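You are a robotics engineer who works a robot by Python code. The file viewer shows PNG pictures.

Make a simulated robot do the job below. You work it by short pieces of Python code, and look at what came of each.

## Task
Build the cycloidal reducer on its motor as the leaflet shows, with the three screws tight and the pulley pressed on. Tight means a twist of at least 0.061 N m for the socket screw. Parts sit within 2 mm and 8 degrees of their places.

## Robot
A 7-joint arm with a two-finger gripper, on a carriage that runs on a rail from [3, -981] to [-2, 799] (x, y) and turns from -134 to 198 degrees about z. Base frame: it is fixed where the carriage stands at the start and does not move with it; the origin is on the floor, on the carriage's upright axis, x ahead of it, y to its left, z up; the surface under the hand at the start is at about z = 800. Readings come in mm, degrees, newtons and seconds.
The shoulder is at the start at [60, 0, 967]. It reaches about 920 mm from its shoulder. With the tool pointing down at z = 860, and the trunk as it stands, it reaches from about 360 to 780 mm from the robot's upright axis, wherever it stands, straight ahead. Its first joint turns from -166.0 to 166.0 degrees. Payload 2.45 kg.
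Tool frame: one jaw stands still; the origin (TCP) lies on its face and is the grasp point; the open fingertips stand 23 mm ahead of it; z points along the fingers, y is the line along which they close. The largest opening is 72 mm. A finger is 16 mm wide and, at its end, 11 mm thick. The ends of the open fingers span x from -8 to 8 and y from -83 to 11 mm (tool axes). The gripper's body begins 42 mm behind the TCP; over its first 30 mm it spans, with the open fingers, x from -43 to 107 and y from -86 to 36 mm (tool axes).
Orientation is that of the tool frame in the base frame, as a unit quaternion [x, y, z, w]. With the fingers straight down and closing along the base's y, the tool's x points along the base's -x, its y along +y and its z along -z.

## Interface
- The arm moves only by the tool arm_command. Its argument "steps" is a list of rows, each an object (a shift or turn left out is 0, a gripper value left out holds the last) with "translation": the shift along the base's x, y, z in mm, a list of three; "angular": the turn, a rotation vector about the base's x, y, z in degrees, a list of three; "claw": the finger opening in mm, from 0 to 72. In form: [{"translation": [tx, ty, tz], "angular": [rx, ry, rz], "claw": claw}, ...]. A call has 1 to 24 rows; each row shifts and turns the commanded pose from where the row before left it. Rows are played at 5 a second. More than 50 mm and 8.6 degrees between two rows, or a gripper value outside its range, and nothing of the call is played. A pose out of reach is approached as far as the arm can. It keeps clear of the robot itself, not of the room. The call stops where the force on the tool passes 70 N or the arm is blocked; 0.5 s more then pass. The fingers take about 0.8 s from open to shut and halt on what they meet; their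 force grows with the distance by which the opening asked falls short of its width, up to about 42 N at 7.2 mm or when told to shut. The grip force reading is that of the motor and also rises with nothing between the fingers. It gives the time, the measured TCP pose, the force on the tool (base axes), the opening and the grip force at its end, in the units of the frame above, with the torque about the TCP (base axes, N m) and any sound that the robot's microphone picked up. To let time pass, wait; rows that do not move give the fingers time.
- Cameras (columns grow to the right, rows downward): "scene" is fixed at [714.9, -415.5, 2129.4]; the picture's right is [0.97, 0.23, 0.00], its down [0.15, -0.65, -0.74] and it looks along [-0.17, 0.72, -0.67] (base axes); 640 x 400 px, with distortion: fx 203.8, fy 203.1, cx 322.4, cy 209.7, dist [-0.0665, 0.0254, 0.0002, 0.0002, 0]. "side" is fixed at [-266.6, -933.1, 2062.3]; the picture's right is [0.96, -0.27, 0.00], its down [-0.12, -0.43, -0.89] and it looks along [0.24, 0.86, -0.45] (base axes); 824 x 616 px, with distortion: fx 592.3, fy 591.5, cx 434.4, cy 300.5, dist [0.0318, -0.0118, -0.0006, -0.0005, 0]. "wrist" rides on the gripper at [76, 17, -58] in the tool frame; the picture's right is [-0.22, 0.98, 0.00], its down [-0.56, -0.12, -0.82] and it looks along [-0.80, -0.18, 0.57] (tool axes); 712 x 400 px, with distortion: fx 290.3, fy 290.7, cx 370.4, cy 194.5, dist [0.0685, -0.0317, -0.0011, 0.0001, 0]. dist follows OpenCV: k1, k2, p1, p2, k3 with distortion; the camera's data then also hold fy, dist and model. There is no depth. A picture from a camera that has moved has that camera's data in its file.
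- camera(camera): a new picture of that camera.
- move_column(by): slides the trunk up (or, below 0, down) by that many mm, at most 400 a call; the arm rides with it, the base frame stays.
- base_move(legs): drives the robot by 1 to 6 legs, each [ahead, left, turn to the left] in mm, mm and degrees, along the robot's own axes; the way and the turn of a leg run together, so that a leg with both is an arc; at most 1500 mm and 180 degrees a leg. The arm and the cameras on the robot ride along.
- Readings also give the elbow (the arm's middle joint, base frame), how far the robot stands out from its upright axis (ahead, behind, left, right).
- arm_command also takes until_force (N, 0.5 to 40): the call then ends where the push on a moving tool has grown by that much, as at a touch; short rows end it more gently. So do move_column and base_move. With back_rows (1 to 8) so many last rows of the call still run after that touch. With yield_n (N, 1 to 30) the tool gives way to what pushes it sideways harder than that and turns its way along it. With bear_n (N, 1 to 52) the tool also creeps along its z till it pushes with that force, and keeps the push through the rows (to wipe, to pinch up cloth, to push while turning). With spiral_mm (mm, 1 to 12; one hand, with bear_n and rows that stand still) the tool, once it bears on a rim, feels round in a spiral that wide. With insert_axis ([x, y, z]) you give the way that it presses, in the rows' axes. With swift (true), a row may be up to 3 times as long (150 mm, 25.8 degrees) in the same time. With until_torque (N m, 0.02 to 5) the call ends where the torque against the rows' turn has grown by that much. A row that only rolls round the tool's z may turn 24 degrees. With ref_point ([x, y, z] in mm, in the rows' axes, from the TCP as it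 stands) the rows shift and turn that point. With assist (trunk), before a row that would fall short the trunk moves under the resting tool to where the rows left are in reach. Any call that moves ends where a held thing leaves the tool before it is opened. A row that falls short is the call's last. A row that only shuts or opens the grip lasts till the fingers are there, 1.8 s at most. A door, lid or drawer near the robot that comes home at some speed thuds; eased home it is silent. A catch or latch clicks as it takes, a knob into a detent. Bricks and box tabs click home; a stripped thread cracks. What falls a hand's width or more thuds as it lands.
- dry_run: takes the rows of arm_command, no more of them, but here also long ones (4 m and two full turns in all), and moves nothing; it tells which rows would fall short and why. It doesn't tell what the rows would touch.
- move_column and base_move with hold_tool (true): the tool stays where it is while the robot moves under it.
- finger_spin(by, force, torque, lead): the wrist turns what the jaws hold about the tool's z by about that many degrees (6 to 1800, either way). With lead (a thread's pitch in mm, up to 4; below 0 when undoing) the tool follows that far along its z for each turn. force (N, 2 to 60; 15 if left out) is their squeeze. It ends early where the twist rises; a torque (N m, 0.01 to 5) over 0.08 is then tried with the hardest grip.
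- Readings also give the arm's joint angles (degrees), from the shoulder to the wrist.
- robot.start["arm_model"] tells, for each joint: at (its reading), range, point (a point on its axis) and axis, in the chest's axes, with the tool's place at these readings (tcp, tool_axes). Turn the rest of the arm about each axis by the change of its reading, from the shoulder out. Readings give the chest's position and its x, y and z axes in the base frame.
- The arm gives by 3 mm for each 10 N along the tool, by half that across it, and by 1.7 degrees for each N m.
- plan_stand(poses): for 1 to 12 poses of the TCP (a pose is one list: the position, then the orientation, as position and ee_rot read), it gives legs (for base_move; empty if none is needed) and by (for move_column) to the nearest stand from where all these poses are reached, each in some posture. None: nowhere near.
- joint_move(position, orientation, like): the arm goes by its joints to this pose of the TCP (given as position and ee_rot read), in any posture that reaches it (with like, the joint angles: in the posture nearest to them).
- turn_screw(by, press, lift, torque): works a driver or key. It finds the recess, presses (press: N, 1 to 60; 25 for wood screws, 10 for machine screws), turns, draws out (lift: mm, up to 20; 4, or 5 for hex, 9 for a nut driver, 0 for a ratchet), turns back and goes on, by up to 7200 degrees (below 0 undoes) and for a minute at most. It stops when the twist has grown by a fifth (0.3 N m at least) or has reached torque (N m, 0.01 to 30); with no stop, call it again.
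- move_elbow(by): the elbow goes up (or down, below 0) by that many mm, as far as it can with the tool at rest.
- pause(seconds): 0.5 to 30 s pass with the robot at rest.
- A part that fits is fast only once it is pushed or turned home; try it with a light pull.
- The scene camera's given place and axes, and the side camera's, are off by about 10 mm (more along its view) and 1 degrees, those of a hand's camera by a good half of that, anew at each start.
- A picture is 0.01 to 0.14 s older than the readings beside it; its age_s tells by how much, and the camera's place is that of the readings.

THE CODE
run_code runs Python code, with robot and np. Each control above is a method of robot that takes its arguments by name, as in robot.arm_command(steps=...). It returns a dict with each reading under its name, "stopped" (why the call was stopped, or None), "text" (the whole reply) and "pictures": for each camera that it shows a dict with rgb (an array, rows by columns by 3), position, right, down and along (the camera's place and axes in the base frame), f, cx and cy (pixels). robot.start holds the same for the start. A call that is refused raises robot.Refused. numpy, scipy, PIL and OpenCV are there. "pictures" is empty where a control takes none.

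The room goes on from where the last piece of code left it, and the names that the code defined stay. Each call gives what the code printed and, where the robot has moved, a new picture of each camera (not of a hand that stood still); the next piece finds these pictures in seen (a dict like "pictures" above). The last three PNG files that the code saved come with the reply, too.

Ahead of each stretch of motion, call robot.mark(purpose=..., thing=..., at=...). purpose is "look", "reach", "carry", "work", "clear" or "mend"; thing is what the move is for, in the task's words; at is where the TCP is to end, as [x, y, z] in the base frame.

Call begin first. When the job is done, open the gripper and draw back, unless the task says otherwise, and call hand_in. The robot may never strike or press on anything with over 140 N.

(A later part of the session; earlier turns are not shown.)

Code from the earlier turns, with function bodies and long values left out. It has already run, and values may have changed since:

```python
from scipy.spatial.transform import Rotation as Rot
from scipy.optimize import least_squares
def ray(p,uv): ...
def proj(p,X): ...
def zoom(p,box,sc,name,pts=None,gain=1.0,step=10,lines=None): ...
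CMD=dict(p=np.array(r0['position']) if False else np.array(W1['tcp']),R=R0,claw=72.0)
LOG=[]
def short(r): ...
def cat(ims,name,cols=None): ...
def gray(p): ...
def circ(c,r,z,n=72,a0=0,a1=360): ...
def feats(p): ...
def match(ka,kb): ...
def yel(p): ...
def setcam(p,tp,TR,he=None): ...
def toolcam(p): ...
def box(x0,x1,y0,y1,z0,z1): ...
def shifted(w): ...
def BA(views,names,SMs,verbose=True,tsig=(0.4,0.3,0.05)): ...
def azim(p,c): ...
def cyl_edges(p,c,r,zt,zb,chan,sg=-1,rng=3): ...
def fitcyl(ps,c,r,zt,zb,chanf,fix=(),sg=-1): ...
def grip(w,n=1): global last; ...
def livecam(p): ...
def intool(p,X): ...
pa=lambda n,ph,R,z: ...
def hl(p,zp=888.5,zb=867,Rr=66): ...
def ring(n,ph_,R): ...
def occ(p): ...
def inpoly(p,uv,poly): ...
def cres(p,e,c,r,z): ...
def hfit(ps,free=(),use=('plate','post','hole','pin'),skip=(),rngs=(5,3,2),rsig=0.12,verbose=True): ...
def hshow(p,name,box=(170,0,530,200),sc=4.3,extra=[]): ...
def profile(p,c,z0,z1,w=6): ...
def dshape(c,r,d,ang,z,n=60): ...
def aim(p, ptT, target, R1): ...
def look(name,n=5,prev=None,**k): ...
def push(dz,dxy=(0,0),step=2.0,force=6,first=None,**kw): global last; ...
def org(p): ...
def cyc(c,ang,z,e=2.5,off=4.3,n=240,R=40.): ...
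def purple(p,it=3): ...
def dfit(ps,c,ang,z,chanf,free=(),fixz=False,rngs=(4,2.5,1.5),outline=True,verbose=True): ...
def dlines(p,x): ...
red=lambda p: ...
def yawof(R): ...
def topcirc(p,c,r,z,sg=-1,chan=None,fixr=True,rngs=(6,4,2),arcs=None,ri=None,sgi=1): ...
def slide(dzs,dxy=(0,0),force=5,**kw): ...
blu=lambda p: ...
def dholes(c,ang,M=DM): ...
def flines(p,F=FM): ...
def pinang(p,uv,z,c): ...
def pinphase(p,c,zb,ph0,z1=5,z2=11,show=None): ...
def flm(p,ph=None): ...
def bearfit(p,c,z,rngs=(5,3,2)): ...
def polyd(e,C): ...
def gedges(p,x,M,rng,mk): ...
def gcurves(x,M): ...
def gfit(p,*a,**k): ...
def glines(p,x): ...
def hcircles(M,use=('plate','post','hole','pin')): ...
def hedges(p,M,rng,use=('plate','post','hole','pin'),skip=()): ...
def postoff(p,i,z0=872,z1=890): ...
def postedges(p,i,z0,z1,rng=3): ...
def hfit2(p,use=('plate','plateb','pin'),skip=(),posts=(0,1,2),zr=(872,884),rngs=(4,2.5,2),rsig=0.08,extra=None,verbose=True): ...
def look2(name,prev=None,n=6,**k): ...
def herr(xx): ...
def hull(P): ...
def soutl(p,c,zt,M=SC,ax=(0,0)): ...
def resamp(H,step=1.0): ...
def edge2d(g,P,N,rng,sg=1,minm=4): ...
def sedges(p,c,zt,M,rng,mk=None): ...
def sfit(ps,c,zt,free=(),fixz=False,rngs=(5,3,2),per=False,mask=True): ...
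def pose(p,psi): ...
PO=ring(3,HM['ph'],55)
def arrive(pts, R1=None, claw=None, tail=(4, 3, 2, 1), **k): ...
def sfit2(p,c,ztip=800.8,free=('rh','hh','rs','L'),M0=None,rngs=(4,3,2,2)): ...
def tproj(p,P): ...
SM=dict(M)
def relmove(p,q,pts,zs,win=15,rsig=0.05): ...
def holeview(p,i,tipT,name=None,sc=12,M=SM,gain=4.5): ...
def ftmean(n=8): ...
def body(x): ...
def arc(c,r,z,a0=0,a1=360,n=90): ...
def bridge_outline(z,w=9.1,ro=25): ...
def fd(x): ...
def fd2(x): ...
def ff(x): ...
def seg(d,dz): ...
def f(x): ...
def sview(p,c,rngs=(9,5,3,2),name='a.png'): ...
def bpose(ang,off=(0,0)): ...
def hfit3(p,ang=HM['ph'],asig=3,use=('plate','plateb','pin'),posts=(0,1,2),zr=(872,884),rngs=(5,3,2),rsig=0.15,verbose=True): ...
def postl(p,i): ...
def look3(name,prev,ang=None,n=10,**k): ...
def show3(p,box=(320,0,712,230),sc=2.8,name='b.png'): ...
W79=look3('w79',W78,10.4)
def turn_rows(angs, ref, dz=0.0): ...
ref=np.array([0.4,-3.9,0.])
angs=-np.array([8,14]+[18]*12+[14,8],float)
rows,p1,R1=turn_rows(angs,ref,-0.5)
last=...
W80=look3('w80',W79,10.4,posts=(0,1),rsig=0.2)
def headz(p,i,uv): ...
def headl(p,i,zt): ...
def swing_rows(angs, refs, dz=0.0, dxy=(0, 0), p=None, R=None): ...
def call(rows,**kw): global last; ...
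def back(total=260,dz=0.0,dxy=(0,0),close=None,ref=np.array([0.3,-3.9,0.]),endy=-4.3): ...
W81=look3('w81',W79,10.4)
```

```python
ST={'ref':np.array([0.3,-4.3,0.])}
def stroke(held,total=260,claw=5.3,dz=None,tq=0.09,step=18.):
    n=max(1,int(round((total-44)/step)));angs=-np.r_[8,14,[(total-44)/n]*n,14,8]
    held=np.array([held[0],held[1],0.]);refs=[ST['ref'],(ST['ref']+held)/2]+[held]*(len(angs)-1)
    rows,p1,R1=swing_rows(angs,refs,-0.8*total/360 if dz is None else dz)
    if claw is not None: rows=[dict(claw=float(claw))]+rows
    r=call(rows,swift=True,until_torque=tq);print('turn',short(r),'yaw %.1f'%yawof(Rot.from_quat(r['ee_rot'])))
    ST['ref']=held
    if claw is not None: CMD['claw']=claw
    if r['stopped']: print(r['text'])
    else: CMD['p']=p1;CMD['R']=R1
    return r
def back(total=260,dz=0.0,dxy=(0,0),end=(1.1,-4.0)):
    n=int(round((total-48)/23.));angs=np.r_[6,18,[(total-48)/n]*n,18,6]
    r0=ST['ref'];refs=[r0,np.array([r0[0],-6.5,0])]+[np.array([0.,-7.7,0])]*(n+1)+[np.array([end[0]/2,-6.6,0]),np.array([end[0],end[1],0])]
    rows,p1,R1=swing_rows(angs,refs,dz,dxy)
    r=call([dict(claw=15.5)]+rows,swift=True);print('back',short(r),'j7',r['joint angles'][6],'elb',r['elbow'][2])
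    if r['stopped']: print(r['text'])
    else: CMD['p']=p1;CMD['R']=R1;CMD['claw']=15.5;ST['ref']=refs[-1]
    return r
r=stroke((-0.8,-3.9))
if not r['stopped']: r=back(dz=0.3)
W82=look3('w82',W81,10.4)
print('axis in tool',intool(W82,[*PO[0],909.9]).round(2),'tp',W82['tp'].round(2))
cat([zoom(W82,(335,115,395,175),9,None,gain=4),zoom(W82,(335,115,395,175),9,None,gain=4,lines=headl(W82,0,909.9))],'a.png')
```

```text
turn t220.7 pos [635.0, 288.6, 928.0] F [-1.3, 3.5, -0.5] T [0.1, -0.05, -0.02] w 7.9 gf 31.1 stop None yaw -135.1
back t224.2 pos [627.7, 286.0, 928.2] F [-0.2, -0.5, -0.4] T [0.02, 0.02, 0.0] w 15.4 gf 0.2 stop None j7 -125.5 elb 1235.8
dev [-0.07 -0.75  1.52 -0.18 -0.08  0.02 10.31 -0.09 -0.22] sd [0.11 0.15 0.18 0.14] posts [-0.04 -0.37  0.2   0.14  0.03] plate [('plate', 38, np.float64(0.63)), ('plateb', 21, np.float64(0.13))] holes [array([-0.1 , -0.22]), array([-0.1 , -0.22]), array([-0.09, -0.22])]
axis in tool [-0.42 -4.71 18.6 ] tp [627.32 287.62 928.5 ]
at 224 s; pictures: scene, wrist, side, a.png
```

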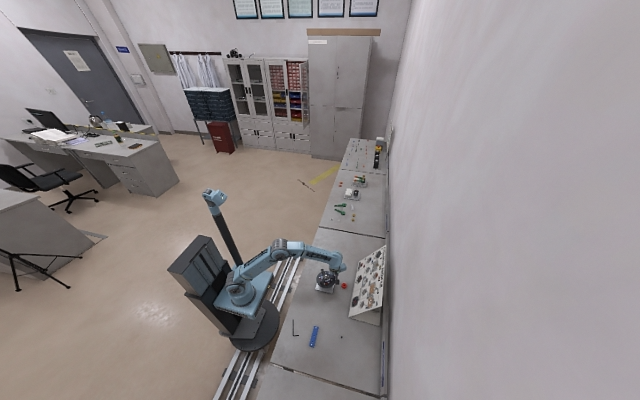

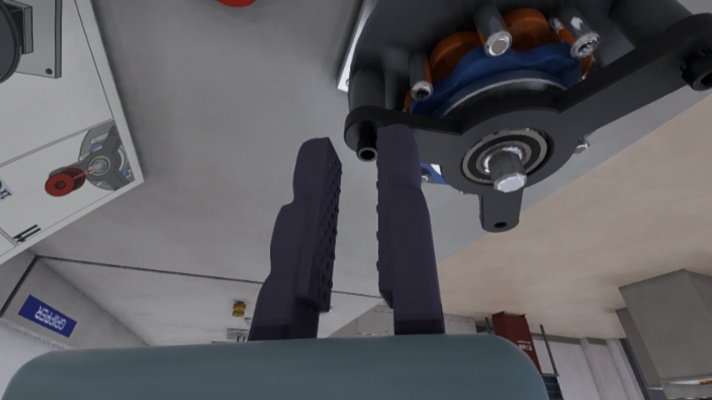

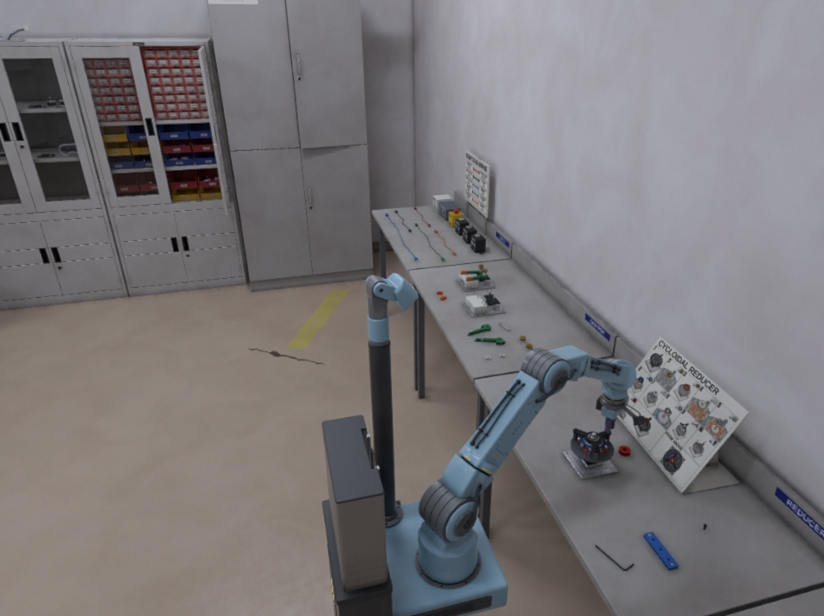

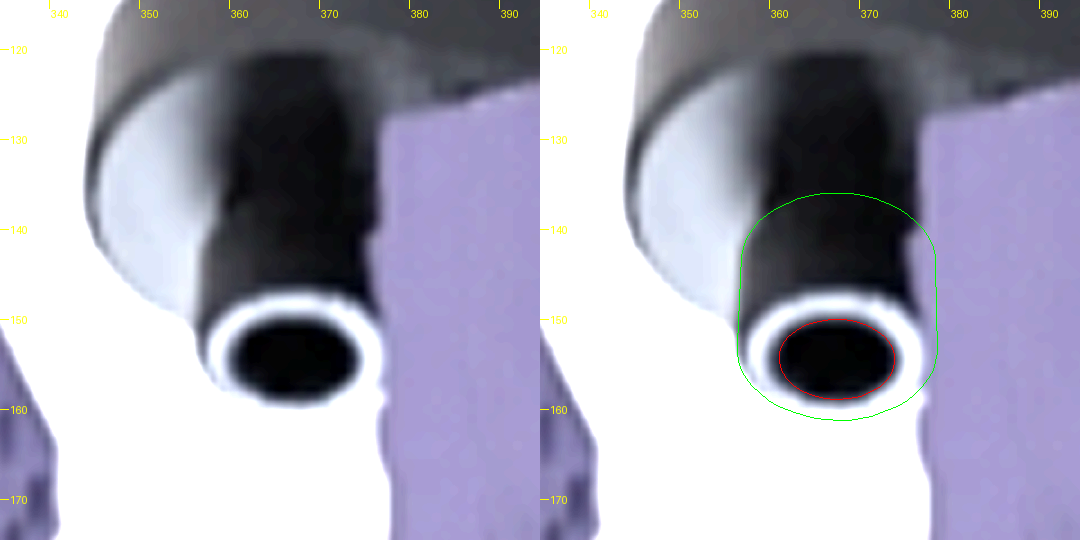

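```python
for k in range(2):
    r=stroke((-0.4,-3.9),claw=5.6)
    if r['stopped']: break
    r=back(dz=-0.1)
    if r['stopped']: break
W83=look3('w83',W82,10.4)
print('axis in tool',intool(W83,[*PO[0],908.75]).round(2),'tp',W83['tp'].round(2))
cat([zoom(W83,(335,115,395,175),9,None,gain=4),zoom(W83,(335,115,395,175),9,None,gain=4,lines=headl(W83,0,908.75))],'a.png')
```

```text
turn t228.2 pos [634.4, 288.3, 929.8] F [-4.0, 1.8, 1.6] T [0.02, 0.07, 0.0] w 7.2 gf 5.7 stop None yaw -135.2
back t232.2 pos [627.9, 287.2, 930.1] F [-0.5, 0.2, 0.2] T [0.02, 0.0, 0.0] w 16.0 gf 0.0 stop None j7 -125.6 elb 1237.7
turn t236.2 pos [634.4, 289.1, 929.7] F [-2.1, 3.4, -0.6] T [0.12, 0.08, 0.0] w 7.1 gf 33.1 stop None yaw -135.0
back t239.6 pos [629.2, 288.0, 929.5] F [-0.6, 0.2, 0.0] T [-0.02, 0.01, 0.02] w 15.2 gf 0.1 stop None j7 -125.0 elb 1235.8
dev [-0.04 -0.17  3.7  -0.09  0.06  0.08 10.91  0.04  0.17] sd [0.11 0.16 0.2  0.14] posts [-0.03 -0.36  0.04 -0.1 ] plate [('plate', 40, np.float64(0.8)), ('plateb', 20, np.float64(0.12))] holes [array([-0.62,  0.94]), array([-0.96, -0.02]), array([0.04, 0.17])]
axis in tool [ 0.09 -4.37 20.57] tp [627.35 288.2  929.33]
at 240 s; pictures: scene, wrist, side, a.png
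```

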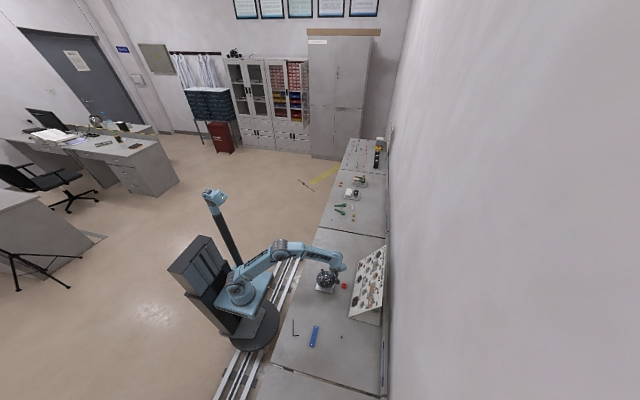

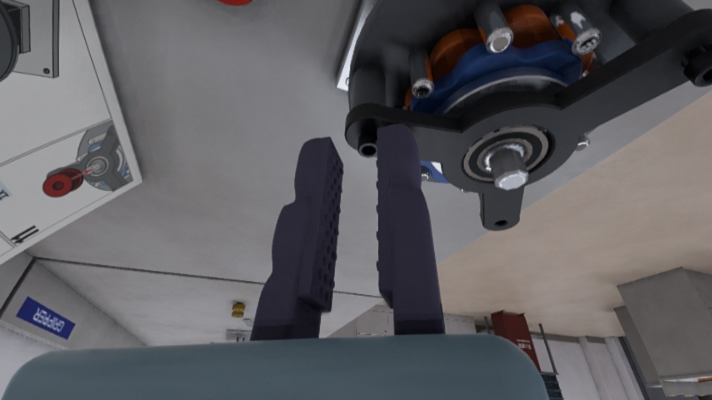

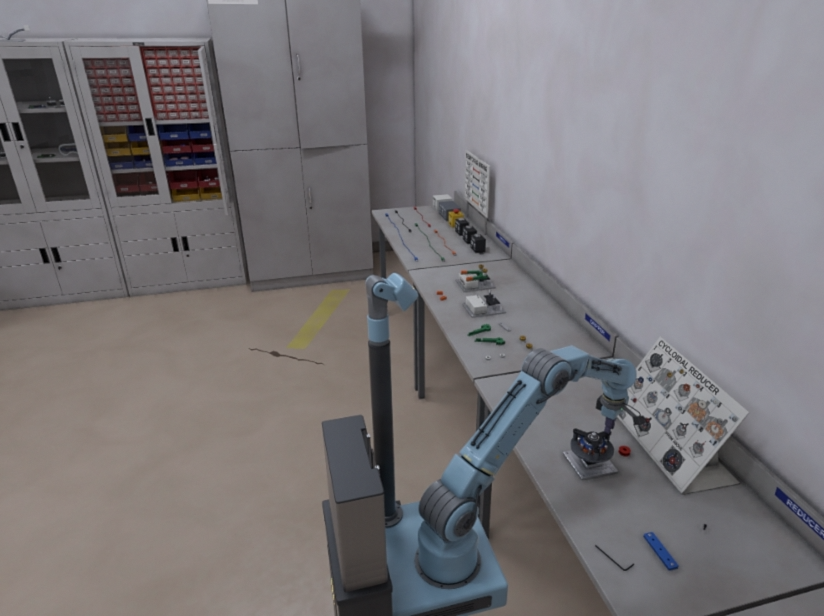

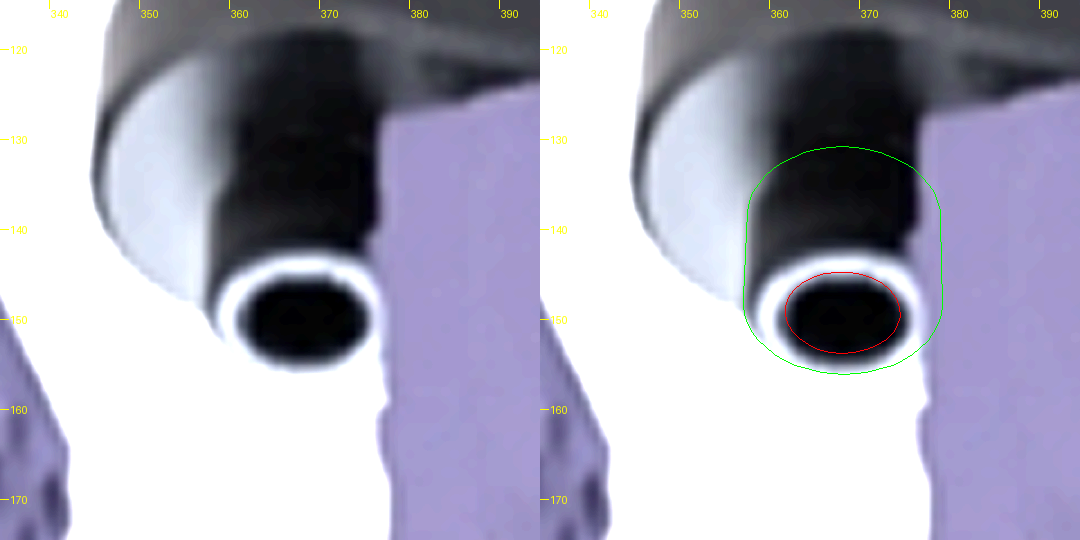

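```python
for r_ in LOG[-8:]:
    print(r_['time'],r_['position'],r_['trunk travel left (down, up)'],r_['chest position'],r_['joint angles'],[k for k in r_ if k not in LOG[-1]])
print(LOG[-4]['text'])
am=robot.start['arm_model']
def fk(j):
    P=np.array(am['point'],float);A=np.array(am['axis'],float);t=np.array(am['tcp'],float);T=np.array(am['tool_axes'],float)
    for i in range(7):
        Rr=Rot.from_rotvec(A[i]/np.linalg.norm(A[i])*np.radians(j[i]-am['at'][i]));o=P[i].copy()
        P[i+1:]=Rr.apply(P[i+1:]-o)+o if i<6 else P[i+1:];A[i+1:]=Rr.apply(A[i+1:]) if i<6 else A[i+1:];t=Rr.apply(t-o)+o;T=Rr.apply(T)
    return t,T
for r_ in LOG[-10:]: print(r_['time'],(fk(r_['joint angles'])[0]+[-0.6,65.4,966.7]).round(1))
```

```text
212.6 [633.5, 288.1, 929.4] [-449.0, 141.0] [-0.4, 65.7, 966.2] [-53.2, 65.3, -75.1, 73.8, 30.8, 101.1, 88.2] []
216.5 [629.0, 288.7, 929.3] [-450.0, 140.0] [-0.4, 65.5, 966.0] [-23.4, 43.6, -3.8, 75.6, -16.9, 71.5, -125.8] []
220.7 [635.0, 288.6, 928.0] [-450.0, 140.0] [-0.2, 65.7, 966.5] [-52.9, 65.1, -74.5, 73.3, 30.4, 101.1, 88.5] []
224.2 [627.7, 286.0, 928.2] [-450.0, 140.0] [0.0, 65.6, 967.0] [-23.4, 43.5, -3.7, 75.7, -17.0, 71.4, -125.5] []
228.2 [634.4, 288.3, 929.8] [-450.0, 140.0] [-0.4, 65.7, 967.4] [-52.7, 64.7, -73.6, 73.2, 29.9, 100.4, 89.2] []
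232.2 [627.9, 287.2, 930.1] [-450.0, 140.0] [0.8, 65.1, 969.3] [-23.0, 43.7, -3.0, 75.2, -17.8, 72.1, -125.6] []
236.2 [634.4, 289.1, 929.7] [-450.0, 140.0] [0.2, 66.5, 968.7] [-52.7, 64.7, -73.4, 73.4, 30.1, 100.1, 89.2] []
239.6 [629.2, 288.0, 929.5] [-450.0, 140.0] [0.1, 66.4, 967.6] [-22.7, 43.8, -2.3, 75.2, -18.4, 72.1, -125.0] []
time: 228.2
position: [634.4, 288.3, 929.8]
ee_rot: [0.925, 0.381, -0.002, -0.002]
contact_force: [-4.0, 1.8, 1.6]
torque: [0.02, 0.07, 0.0]
width: 7.2
gripper_force: 5.7
joint angles: [-52.7, 64.7, -73.6, 73.2, 29.9, 100.4, 89.2]
elbow: [314.1, 338.9, 1130.9]
joints allow a turn about the tool's z of: [130.0, -320.0]
trunk travel left (down, up): [-450.0, 140.0]
robot x, y, heading: [2.0, 70.3, -0.2]
stands out: [731.0, 228.0, 943.0, 1257.0]
chest position: [-0.4, 65.7, 967.4]
chest axes: [[1.0, 0.0006, 0.0004], [-0.0006, 1.0, 0.0], [-0.0004, 0.0, 1.0]]
207.5 [626.5 288.3 933.5]
209.1 [627.7 287.2 929.2]
212.6 [633.2 286.5 928.7]
216.5 [627.3 286.2 928.4]
220.7 [634.1 287.5 928.7]
224.2 [626.9 286.5 928.9]
228.2 [634.3 287.4 928.1]
232.2 [627.6 286.7 929.3]
236.2 [634.1 287.4 926.5]
239.6 [627.2 287.5 928.1]
at 240 s; pictures: none, as the robot has not moved
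```

```python
def sock(p,guess):
    # centre of the dark socket near the pixel guess
    g=gray(p);u0,v0=guess
    for it in range(3):
        pts=[]
        for a in np.radians(np.arange(0,360,10)):
            n=np.array([np.cos(a),np.sin(a)]);pts.append((np.array([u0,v0])+n*[7.0,5.0],n))
        e=edge2d(np.log(g+4)*40,np.array([q[0] for q in pts]),np.array([q[1] for q in pts]),2.5,minm=3)
        e=e[e[:,0]<376]
        o=least_squares(lambda x:(np.sqrt(((e[:,0]-x[0])/x[2])**2+((e[:,1]-x[1])/(x[2]*0.71))**2)-1)*6,[u0,v0,7.],loss='soft_l1',f_scale=0.3);u0,v0=o.x[:2]
    return o.x[:2]
def status(p,i,zt,name='a.png'):
    uv=sock(p,proj(p,[*PO[i],zt])[0]);X=headz(p,i,uv);t=intool(p,[*PO[i],X[2]])
    print('head top',X.round(2),'axis in tool',t.round(2),'tp',p['tp'].round(2))
    cat([zoom(p,(335,115,395,175),8,None,gain=4,pts=[uv]),zoom(p,(335,115,395,175),8,None,gain=4,lines=headl(p,i,X[2]))],name)
    return X[2],t
for q,z in ((W81,910.5),(W82,909.9),(W83,909.1)): status(q,0,z)
def down(dz):
    r=call([dict(translation=[0.,0.,-dz*0.6]),dict(translation=[0.,0.,-dz*0.4])]);CMD['p']=CMD['p']-[0,0,dz]
def stroke(held,total=260,claw=5.0,dz=None,tq=0.09,step=18.,pre=0.0):
    n=max(1,int(round((total-44)/step)));angs=-np.r_[8,14,[(total-44)/n]*n,14,8]
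    held=np.array([held[0],held[1],0.]);refs=[ST['ref'],(ST['ref']+held)/2]+[held]*(len(angs)-1)
    rows,p1,R1=swing_rows(angs,refs,-0.8*total/360 if dz is None else dz)
    if claw is not None: rows=[dict(claw=float(claw))]+rows
    if abs(pre)>0.3: rows=[dict(translation=[0.,0.,float(pre)]),dict(translation=[0.,0.,0.])]+rows;p1=p1+[0,0,pre]
    r=call(rows,swift=True,until_torque=tq);print('turn',short(r),'yaw %.1f'%yawof(Rot.from_quat(r['ee_rot'])))
    ST['ref']=held
    if claw is not None: CMD['claw']=claw
    if r['stopped']: print(r['text'])
    else: CMD['p']=p1;CMD['R']=R1
    return r
r=stroke((0.0,-3.9),pre=-2.2)
W84=look3('w84',W80,10.4,posts=(0,1),rsig=0.2)
if not r['stopped']:
    status(W84,0,908.5,'b.png')
    r=back(dz=0)
    W85=look3('w85',W83,10.4);zt,t=status(W85,0,908.5)
```

```text
head top [630.91 290.59 910.43] axis in tool [-0.82 -4.73 17.74] tp [627.52 287.28 928.18]
head top [631.05 290.64 909.87] axis in tool [-0.42 -4.71 18.62] tp [627.32 287.62 928.5 ]
head top [630.87 290.57 909.17] axis in tool [ 0.09 -4.37 20.16] tp [627.35 288.2  929.33]
turn t244.1 pos [634.0, 287.1, 926.9] F [-1.1, 2.6, 0.1] T [0.07, 0.01, -0.01] w 8.1 gf 10.7 stop None yaw -135.0
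dev [-0.62  0.72  4.52 -0.04  0.    0.   13.96  0.12 -0.01] sd [0.11 0.14 0.16 0.2 ] posts [ 0.1   0.29 -0.21 -0.03] plate [('plate', 67, np.float64(0.13)), ('plateb', 67, np.float64(0.13))] holes [array([-3.96,  4.5 ]), array([-5.83, -1.28]), array([ 0.12, -0.01])]
head top [630.97 290.58 908.58] axis in tool [ 0.3  -3.8  18.79] tp [633.43 287.72 927.37]
back t247.6 pos [626.7, 287.7, 927.1] F [-0.2, -0.7, 0.5] T [0.04, 0.02, 0.05] w 15.3 gf 0.2 stop None j7 -125.5 elb 1232.5
dev [-0.5  -0.48  4.23  0.01  0.03  0.1  10.32 -0.17 -0.19] sd [0.1  0.15 0.16 0.12] posts [-0.04 -0.31  0.04  0.15 -0.  ] plate [('plate', 39, np.float64(0.49)), ('plateb', 21, np.float64(0.14))] holes [array([-0.19, -0.16]), array([-0.2 , -0.19]), array([-0.17, -0.19])]
head top [630.98 290.62 908.47] axis in tool [ 0.12 -4.9  18.6 ] tp [626.89 287.89 927.08]
at 248 s; pictures: scene, wrist, side, b.png, a.png
```

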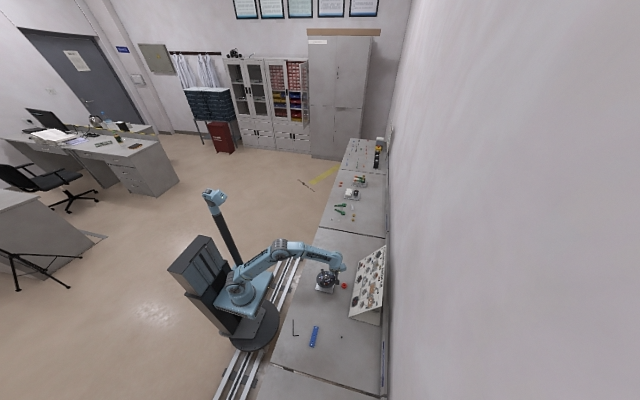

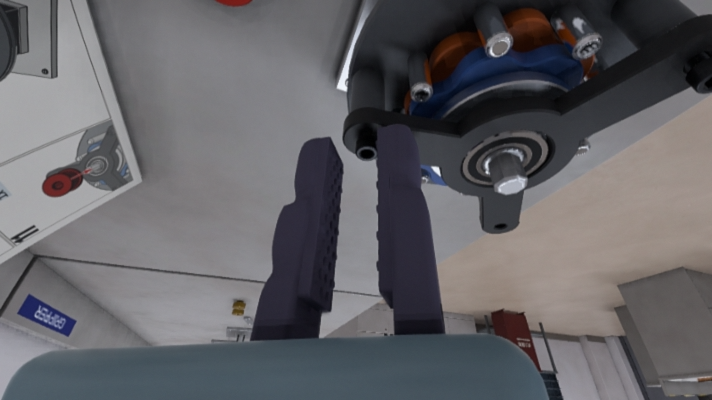

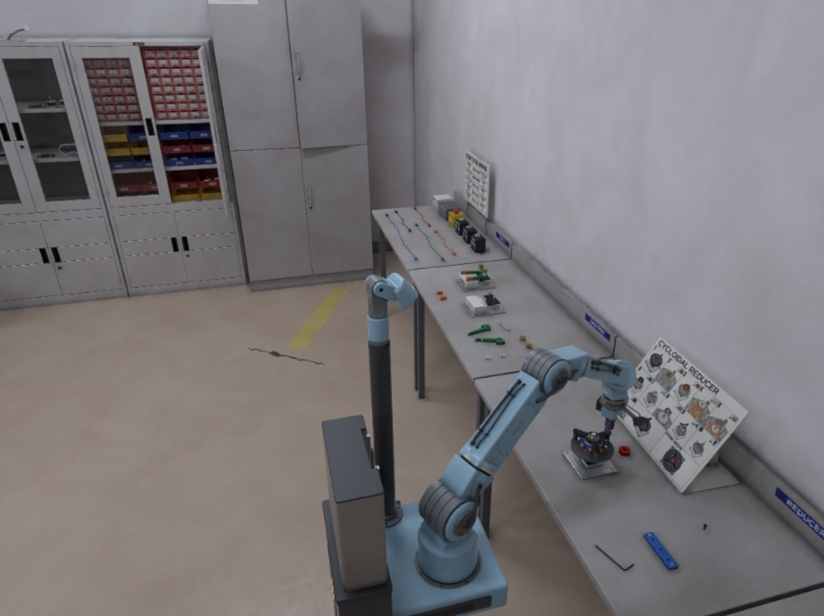

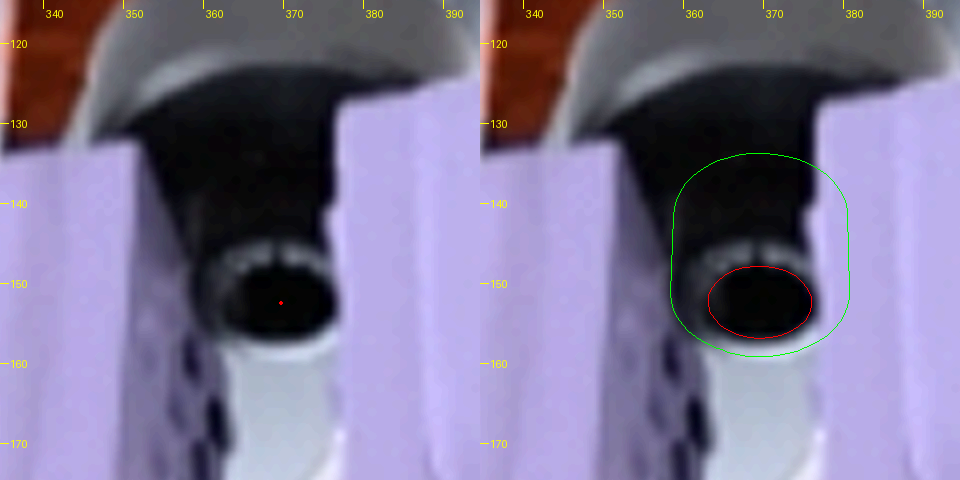

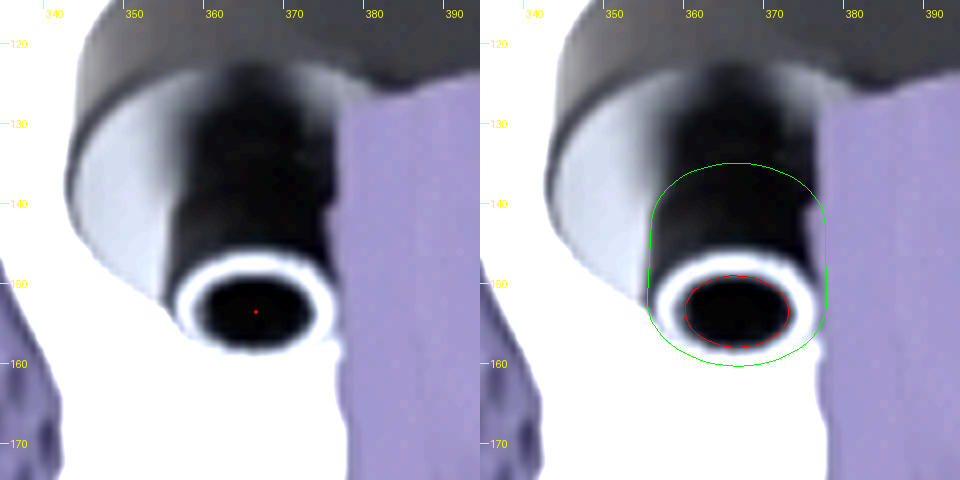

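```python
CMD['p'][2]+=3.3
for q in (W84,W85): q['cmd']=(q['cmd'][0]+[0,0,3.3],q['cmd'][1])
_sw=swing_rows
def swing_rows(angs,refs,dz=0.0,dxy=(0,0),p=None,R=None):
    rows,p1,R1=_sw(angs,refs,dz,dxy,p,R)
    T=np.cumsum([q['translation'] for q in rows],0);Q=np.round(T,1);Q[:,2]=np.round(T[:,2]/0.3)*0.3
    D=np.diff(np.r_[np.zeros((1,3)),Q],axis=0)
    for q,d in zip(rows,D): q['translation']=[round(float(v),1) for v in d]
    return rows,p1-T[-1]+Q[-1],R1
r=stroke((0.1,-3.9),pre=-0.6)
if not r['stopped']:
    r=back(dz=0)
    W86=look3('w86',W85,10.4,asig=0.3);zt,t=status(W86,0,907.9)
```

```text
turn t252.0 pos [634.1, 287.7, 926.1] F [-2.4, 1.7, -0.1] T [0.05, 0.04, -0.05] w 8.1 gf 11.9 stop None yaw -135.1
back t255.6 pos [628.2, 286.4, 927.6] F [0.1, 0.1, 0.2] T [-0.01, -0.02, 0.0] w 15.0 gf 0.0 stop None j7 -125.7 elb 1234.5
dev [ 0.54 -0.72  1.62 -0.15 -0.04 -0.05 10.36  0.01 -0.39] sd [0.1  0.15 0.17 0.12] posts [-0.03 -0.26  0.1   0.41  0.06] plate [('plate', 38, np.float64(0.57)), ('plateb', 22, np.float64(0.13))] holes [array([-0.06, -0.32]), array([-0.09, -0.41]), array([ 0.01, -0.39])]
head top [631.05 290.64 907.79] axis in tool [-0.74 -4.2  18.78] tp [627.92 287.65 926.57]
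at 256 s; pictures: scene, wrist, side, a.png
```

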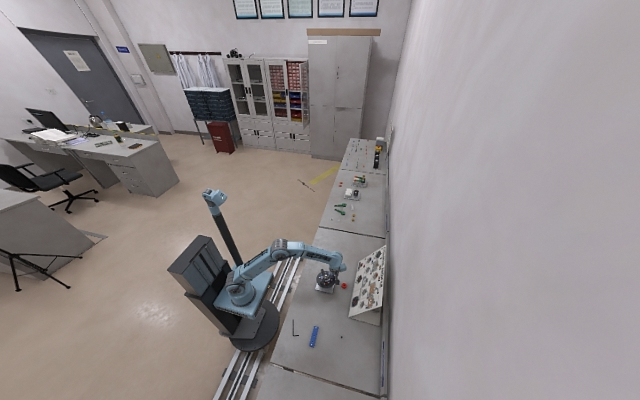

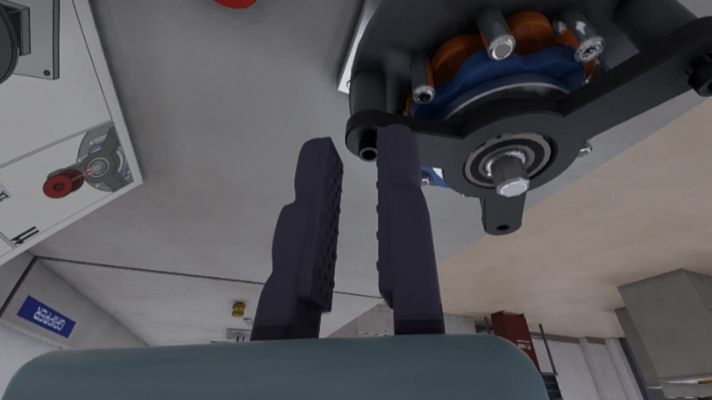

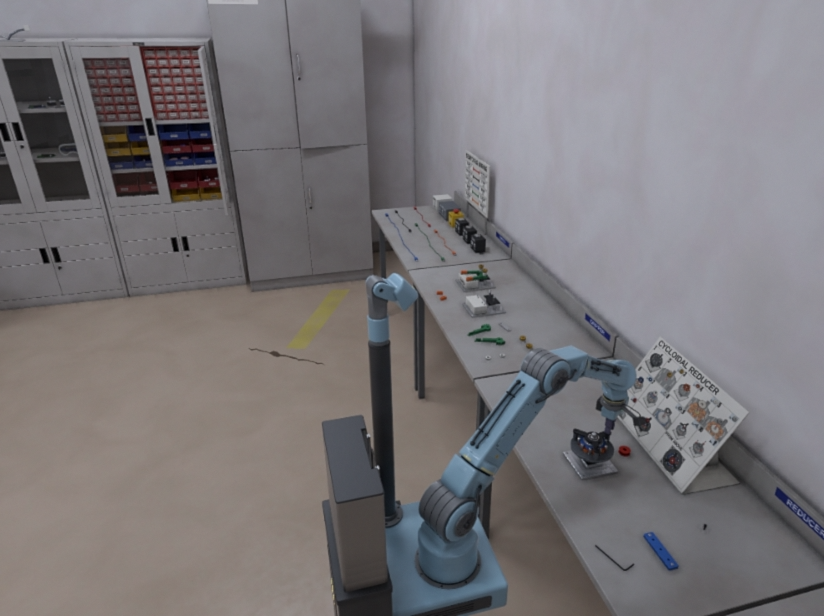

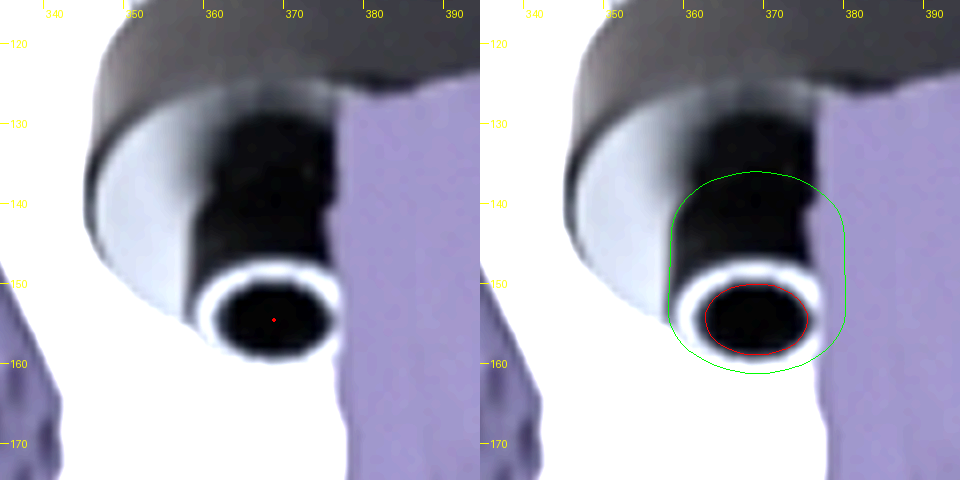

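```python
def tighten(held,total=168,step=8.,claw=2.5,tq=0.13,pre=0.0,dz=None):
    n=int(round(total/step));angs=-np.array([total/n]*n)
    held=np.array([held[0],held[1],0.]);refs=[ST['ref'],(ST['ref']+held)/2]+[held]*(n-1)
    rows,p1,R1=swing_rows(angs,refs,-0.8*total/360 if dz is None else dz)
    head=[]
    if abs(pre)>0.2: head+=[dict(translation=[0.,0.,float(pre)])]
    if claw is not None: head+=[dict(claw=float(claw))];CMD['claw']=claw
    y0=yawof(CMD['R']);p0=CMD['p']+[0,0,pre];R0_=CMD['R']
    r=call(head+rows,until_torque=tq,**({'swift':True} if step>8.6 else {}));y1=yawof(Rot.from_quat(r['ee_rot']));turned=(y0-y1+5)%360-5
    print('tighten',short(r),'yaw %.1f turned %.1f'%(y1,turned));ST['ref']=held
    if r['stopped']:
        print(r['text']);ax=p1+R1.apply(held);CMD['R']=Rot.from_euler('z',-turned,degrees=True)*R0_;CMD['p']=ax-CMD['R'].apply(held);CMD['p'][2]=p0[2]-0.8*turned/360
    else: CMD['p']=p1+[0,0,pre];CMD['R']=R1
    return r
r=tighten((-0.6,-3.9),pre=-0.4)
```

```text
tighten t260.8 pos [633.2, 293.0, 925.3] F [-3.2, 1.6, 0.7] T [0.0, 0.06, -0.01] w 7.8 gf 33.2 stop None yaw -42.8 turned 167.8
at 261 s; pictures: scene, wrist, side
```

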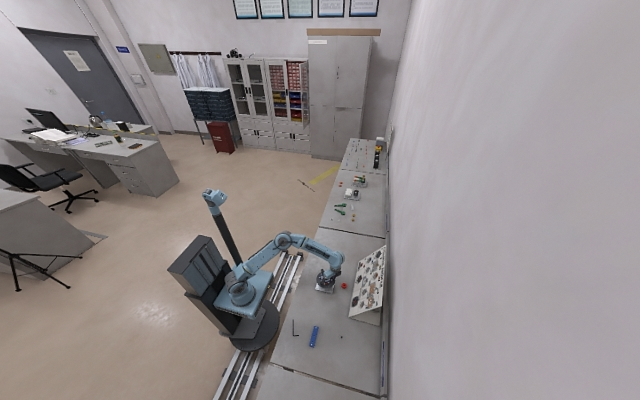

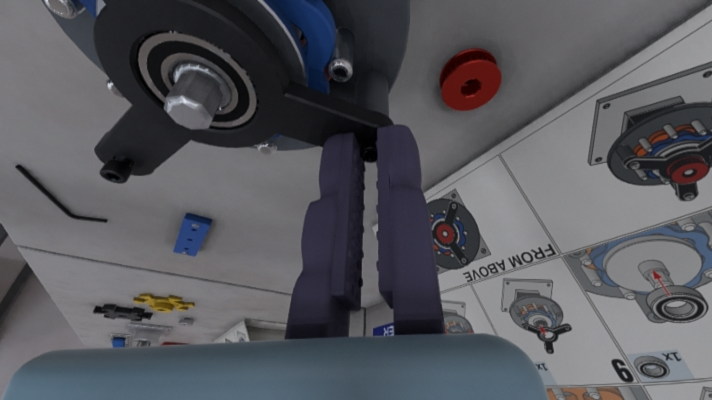

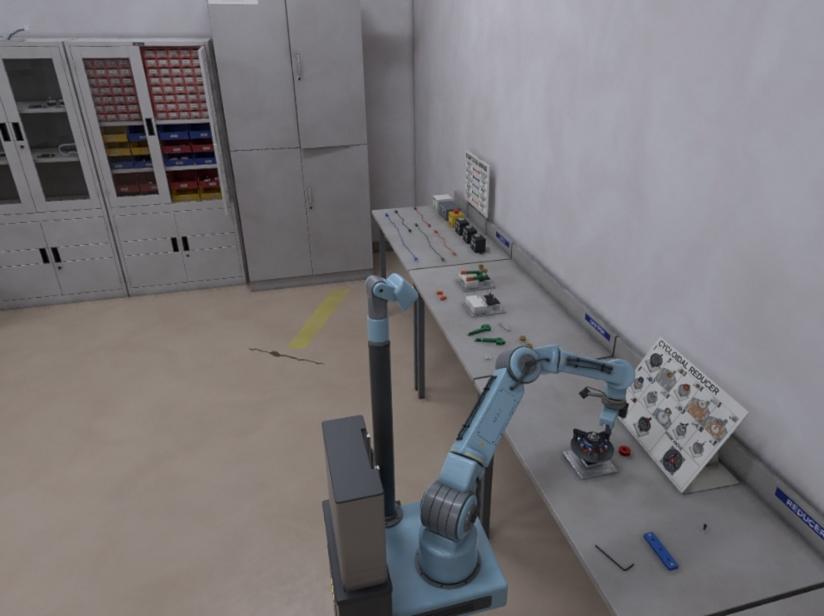

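```python
W87=look3('w87',W86,10.35,asig=0.3,posts=(0,2),rsig=0.2)
zt,t=status(W87,0,907.4,'b.png')
r=tighten((-0.6,-3.9),total=96,claw=None)
W88=look3('w88',W87,10.35,asig=0.3,posts=(0,1),rsig=0.2)
zt,t=status(W88,0,907.2)
```

```text
dev [-0.65  0.79  1.58  0.01  0.05  0.08 10.42 -0.4  -0.26] sd [0.21 0.23 0.17 0.14] posts [0.04] plate [('plate', 51, np.float64(0.16))] holes [array([-0.52, -0.12]), array([-0.59, -0.3 ]), array([-0.4 , -0.26])]
head top [631.16 290.75 907.73] axis in tool [-0.85 -3.65 18.1 ] tp [632.83 293.86 925.82]
tighten t263.6 pos [633.1, 287.3, 926.1] F [-2.4, 2.4, -0.4] T [0.04, 0.05, 0.01] w 7.8 gf 33.1 stop None yaw -139.0 turned 96.0
dev [-0.89  0.65  1.22  0.28  0.08  0.03 10.54  0.08 -0.37] sd [0.09 0.13 0.15 0.15] posts [ 0.08  0.27 -0.19  0.04] plate [('plate', 75, np.float64(0.12)), ('plateb', 64, np.float64(0.13))] holes [array([-0.18, -0.07]), array([-0.31, -0.44]), array([ 0.08, -0.37])]
head top [630.95 290.62 907.34] axis in tool [-0.12 -3.55 17.84] tp [633.4  287.92 925.17]
at 264 s; pictures: scene, wrist, side, b.png, a.png
```

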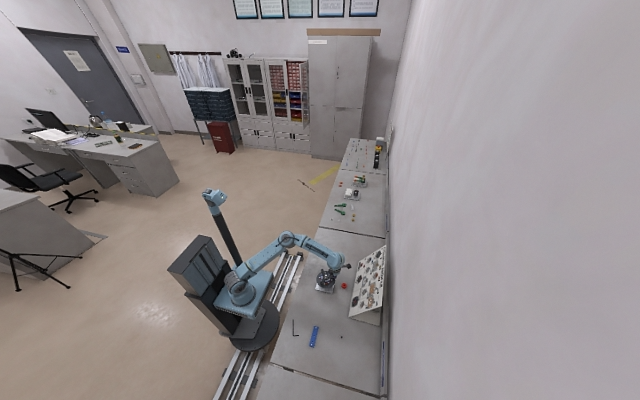

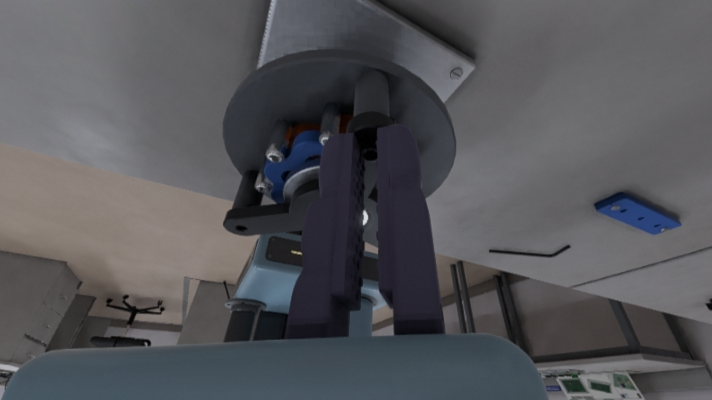

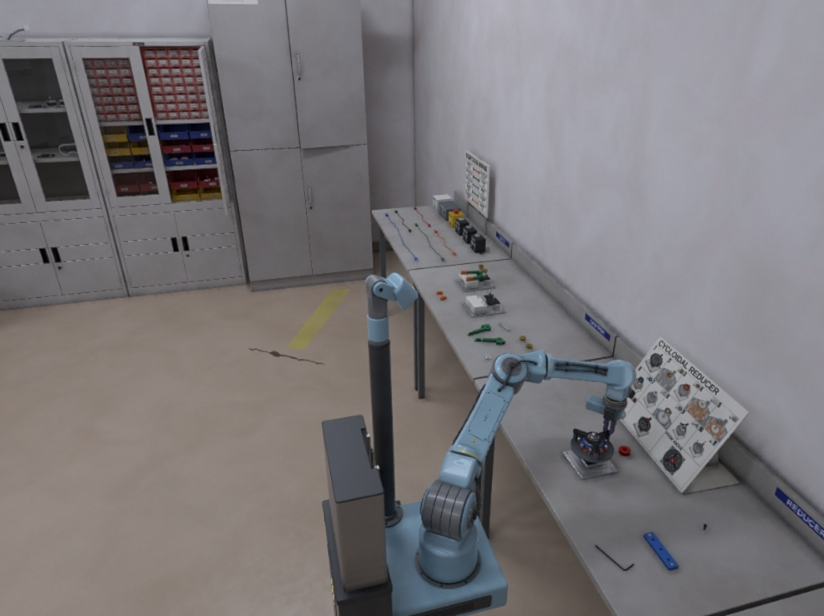

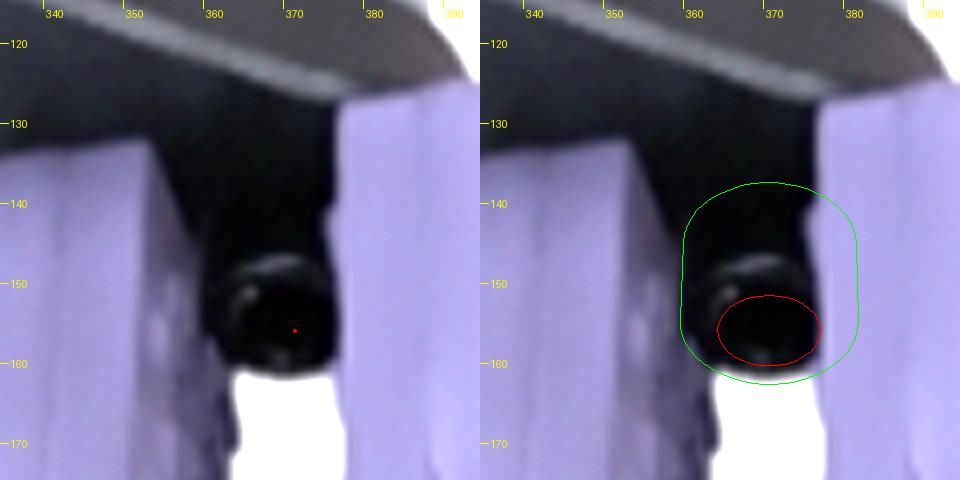

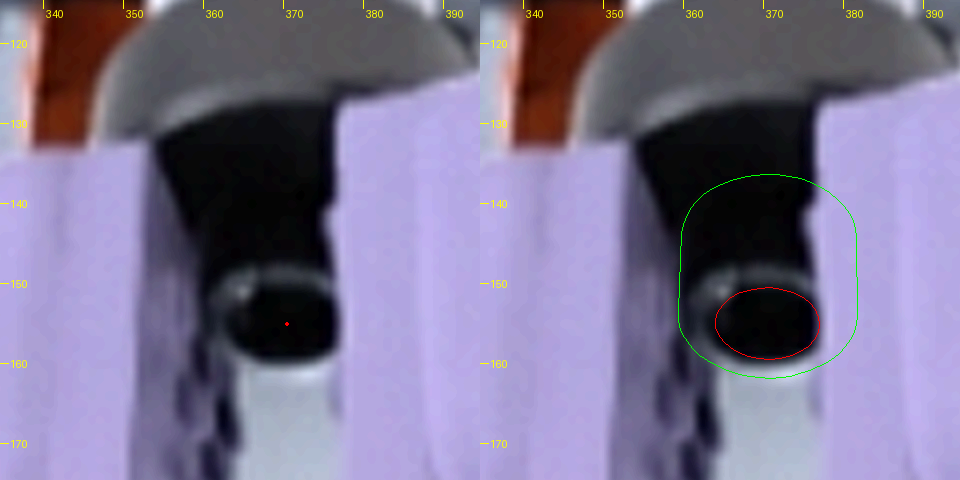

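```python
r=back(264,dz=0.3)
W89=look3('w89',W86,10.35,asig=0.3);zt,t=status(W89,0,907.2)
cat([zoom(q,(340,115,390,170),8,None,gain=2.5) for q in (W85,W86,W89)],'b.png')
```

```text
back t267.0 pos [628.3, 288.9, 925.6] F [-1.9, -1.0, 0.3] T [0.01, 0.03, 0.0] w 15.7 gf 0.1 stop None j7 -125.2 elb 1234.3
dev [-0.2   0.2   1.87 -0.07  0.08 -0.12 10.73 -0.13 -0.55] sd [0.11 0.15 0.17 0.12] posts [-0.04 -0.33  0.12  0.33  0.06] plate [('plate', 41, np.float64(0.49)), ('plateb', 21, np.float64(0.11))] holes [array([-0.6 , -0.01]), array([-0.83, -0.68]), array([-0.13, -0.55])]
head top [631.03 290.63 907.31] axis in tool [ 0.56 -4.23 18.81] tp [627.19 288.67 926.12]
at 267 s; pictures: scene, wrist, side, a.png, b.png
```

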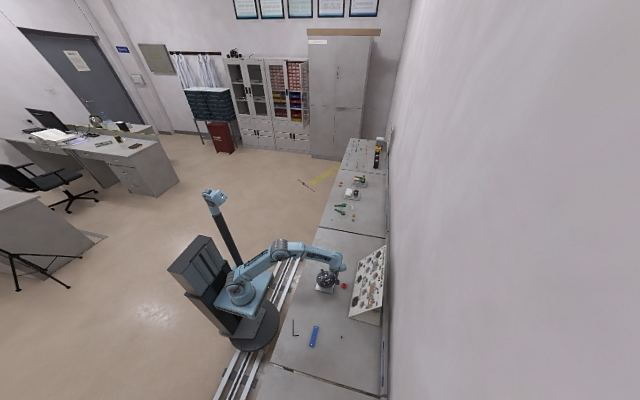

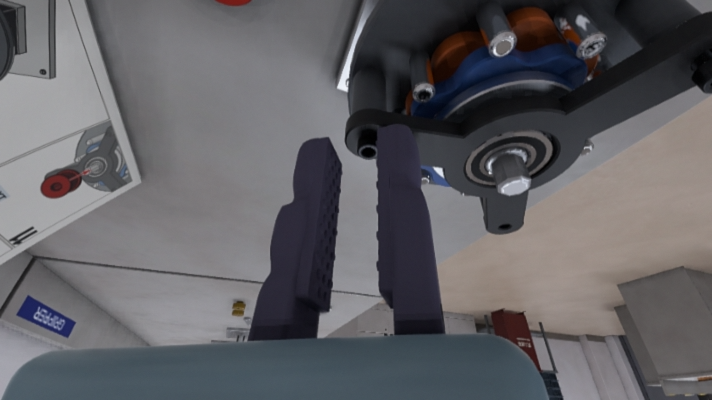

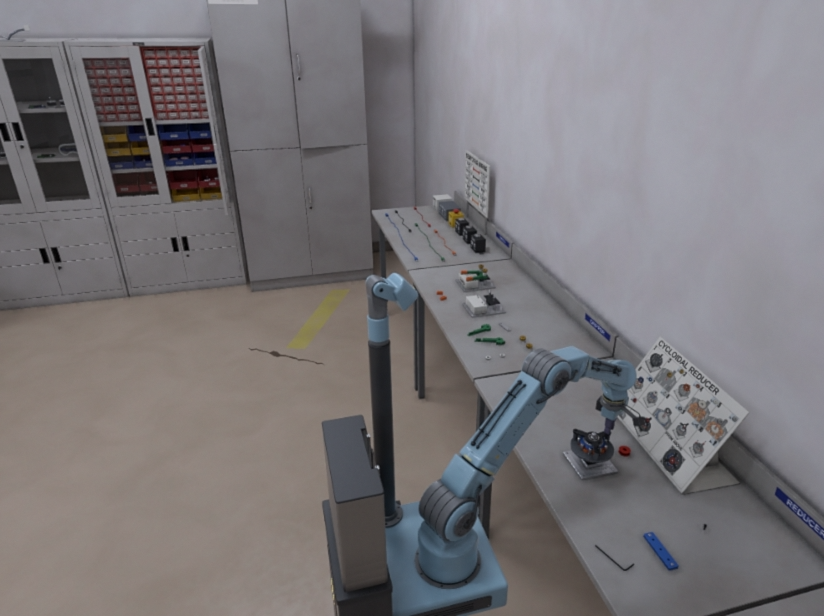

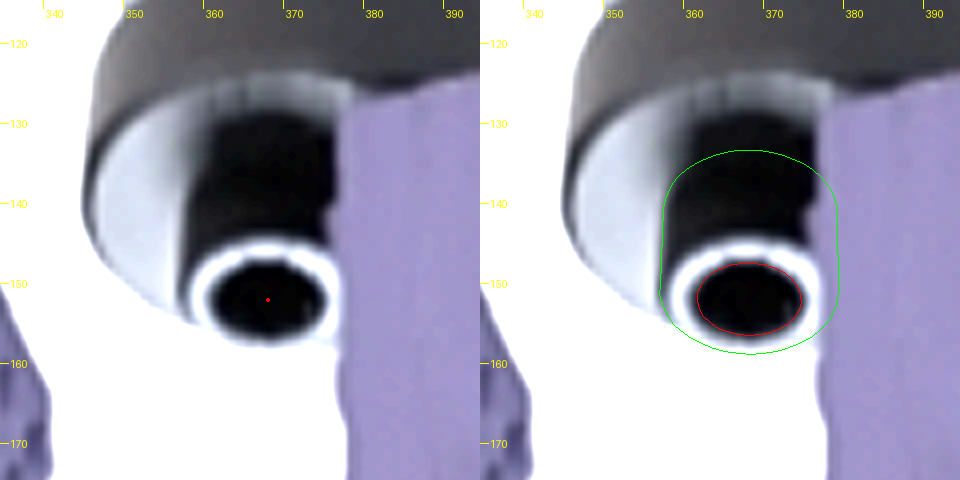

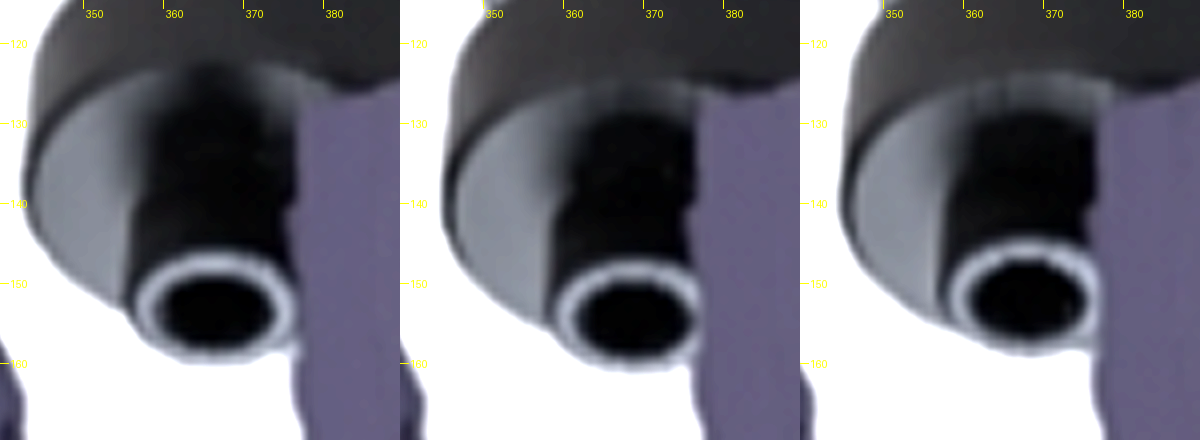

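```python
r=tighten((0.4,-3.9),total=176,dz=-0.3)
```

```text
tighten t273.3 pos [633.6, 291.7, 925.7] F [-3.2, 1.8, 2.7] T [-0.03, 0.12, 0.08] w 8.0 gf 35.0 stop None yaw -50.7 turned 175.7
at 273 s; pictures: scene, wrist, side
```

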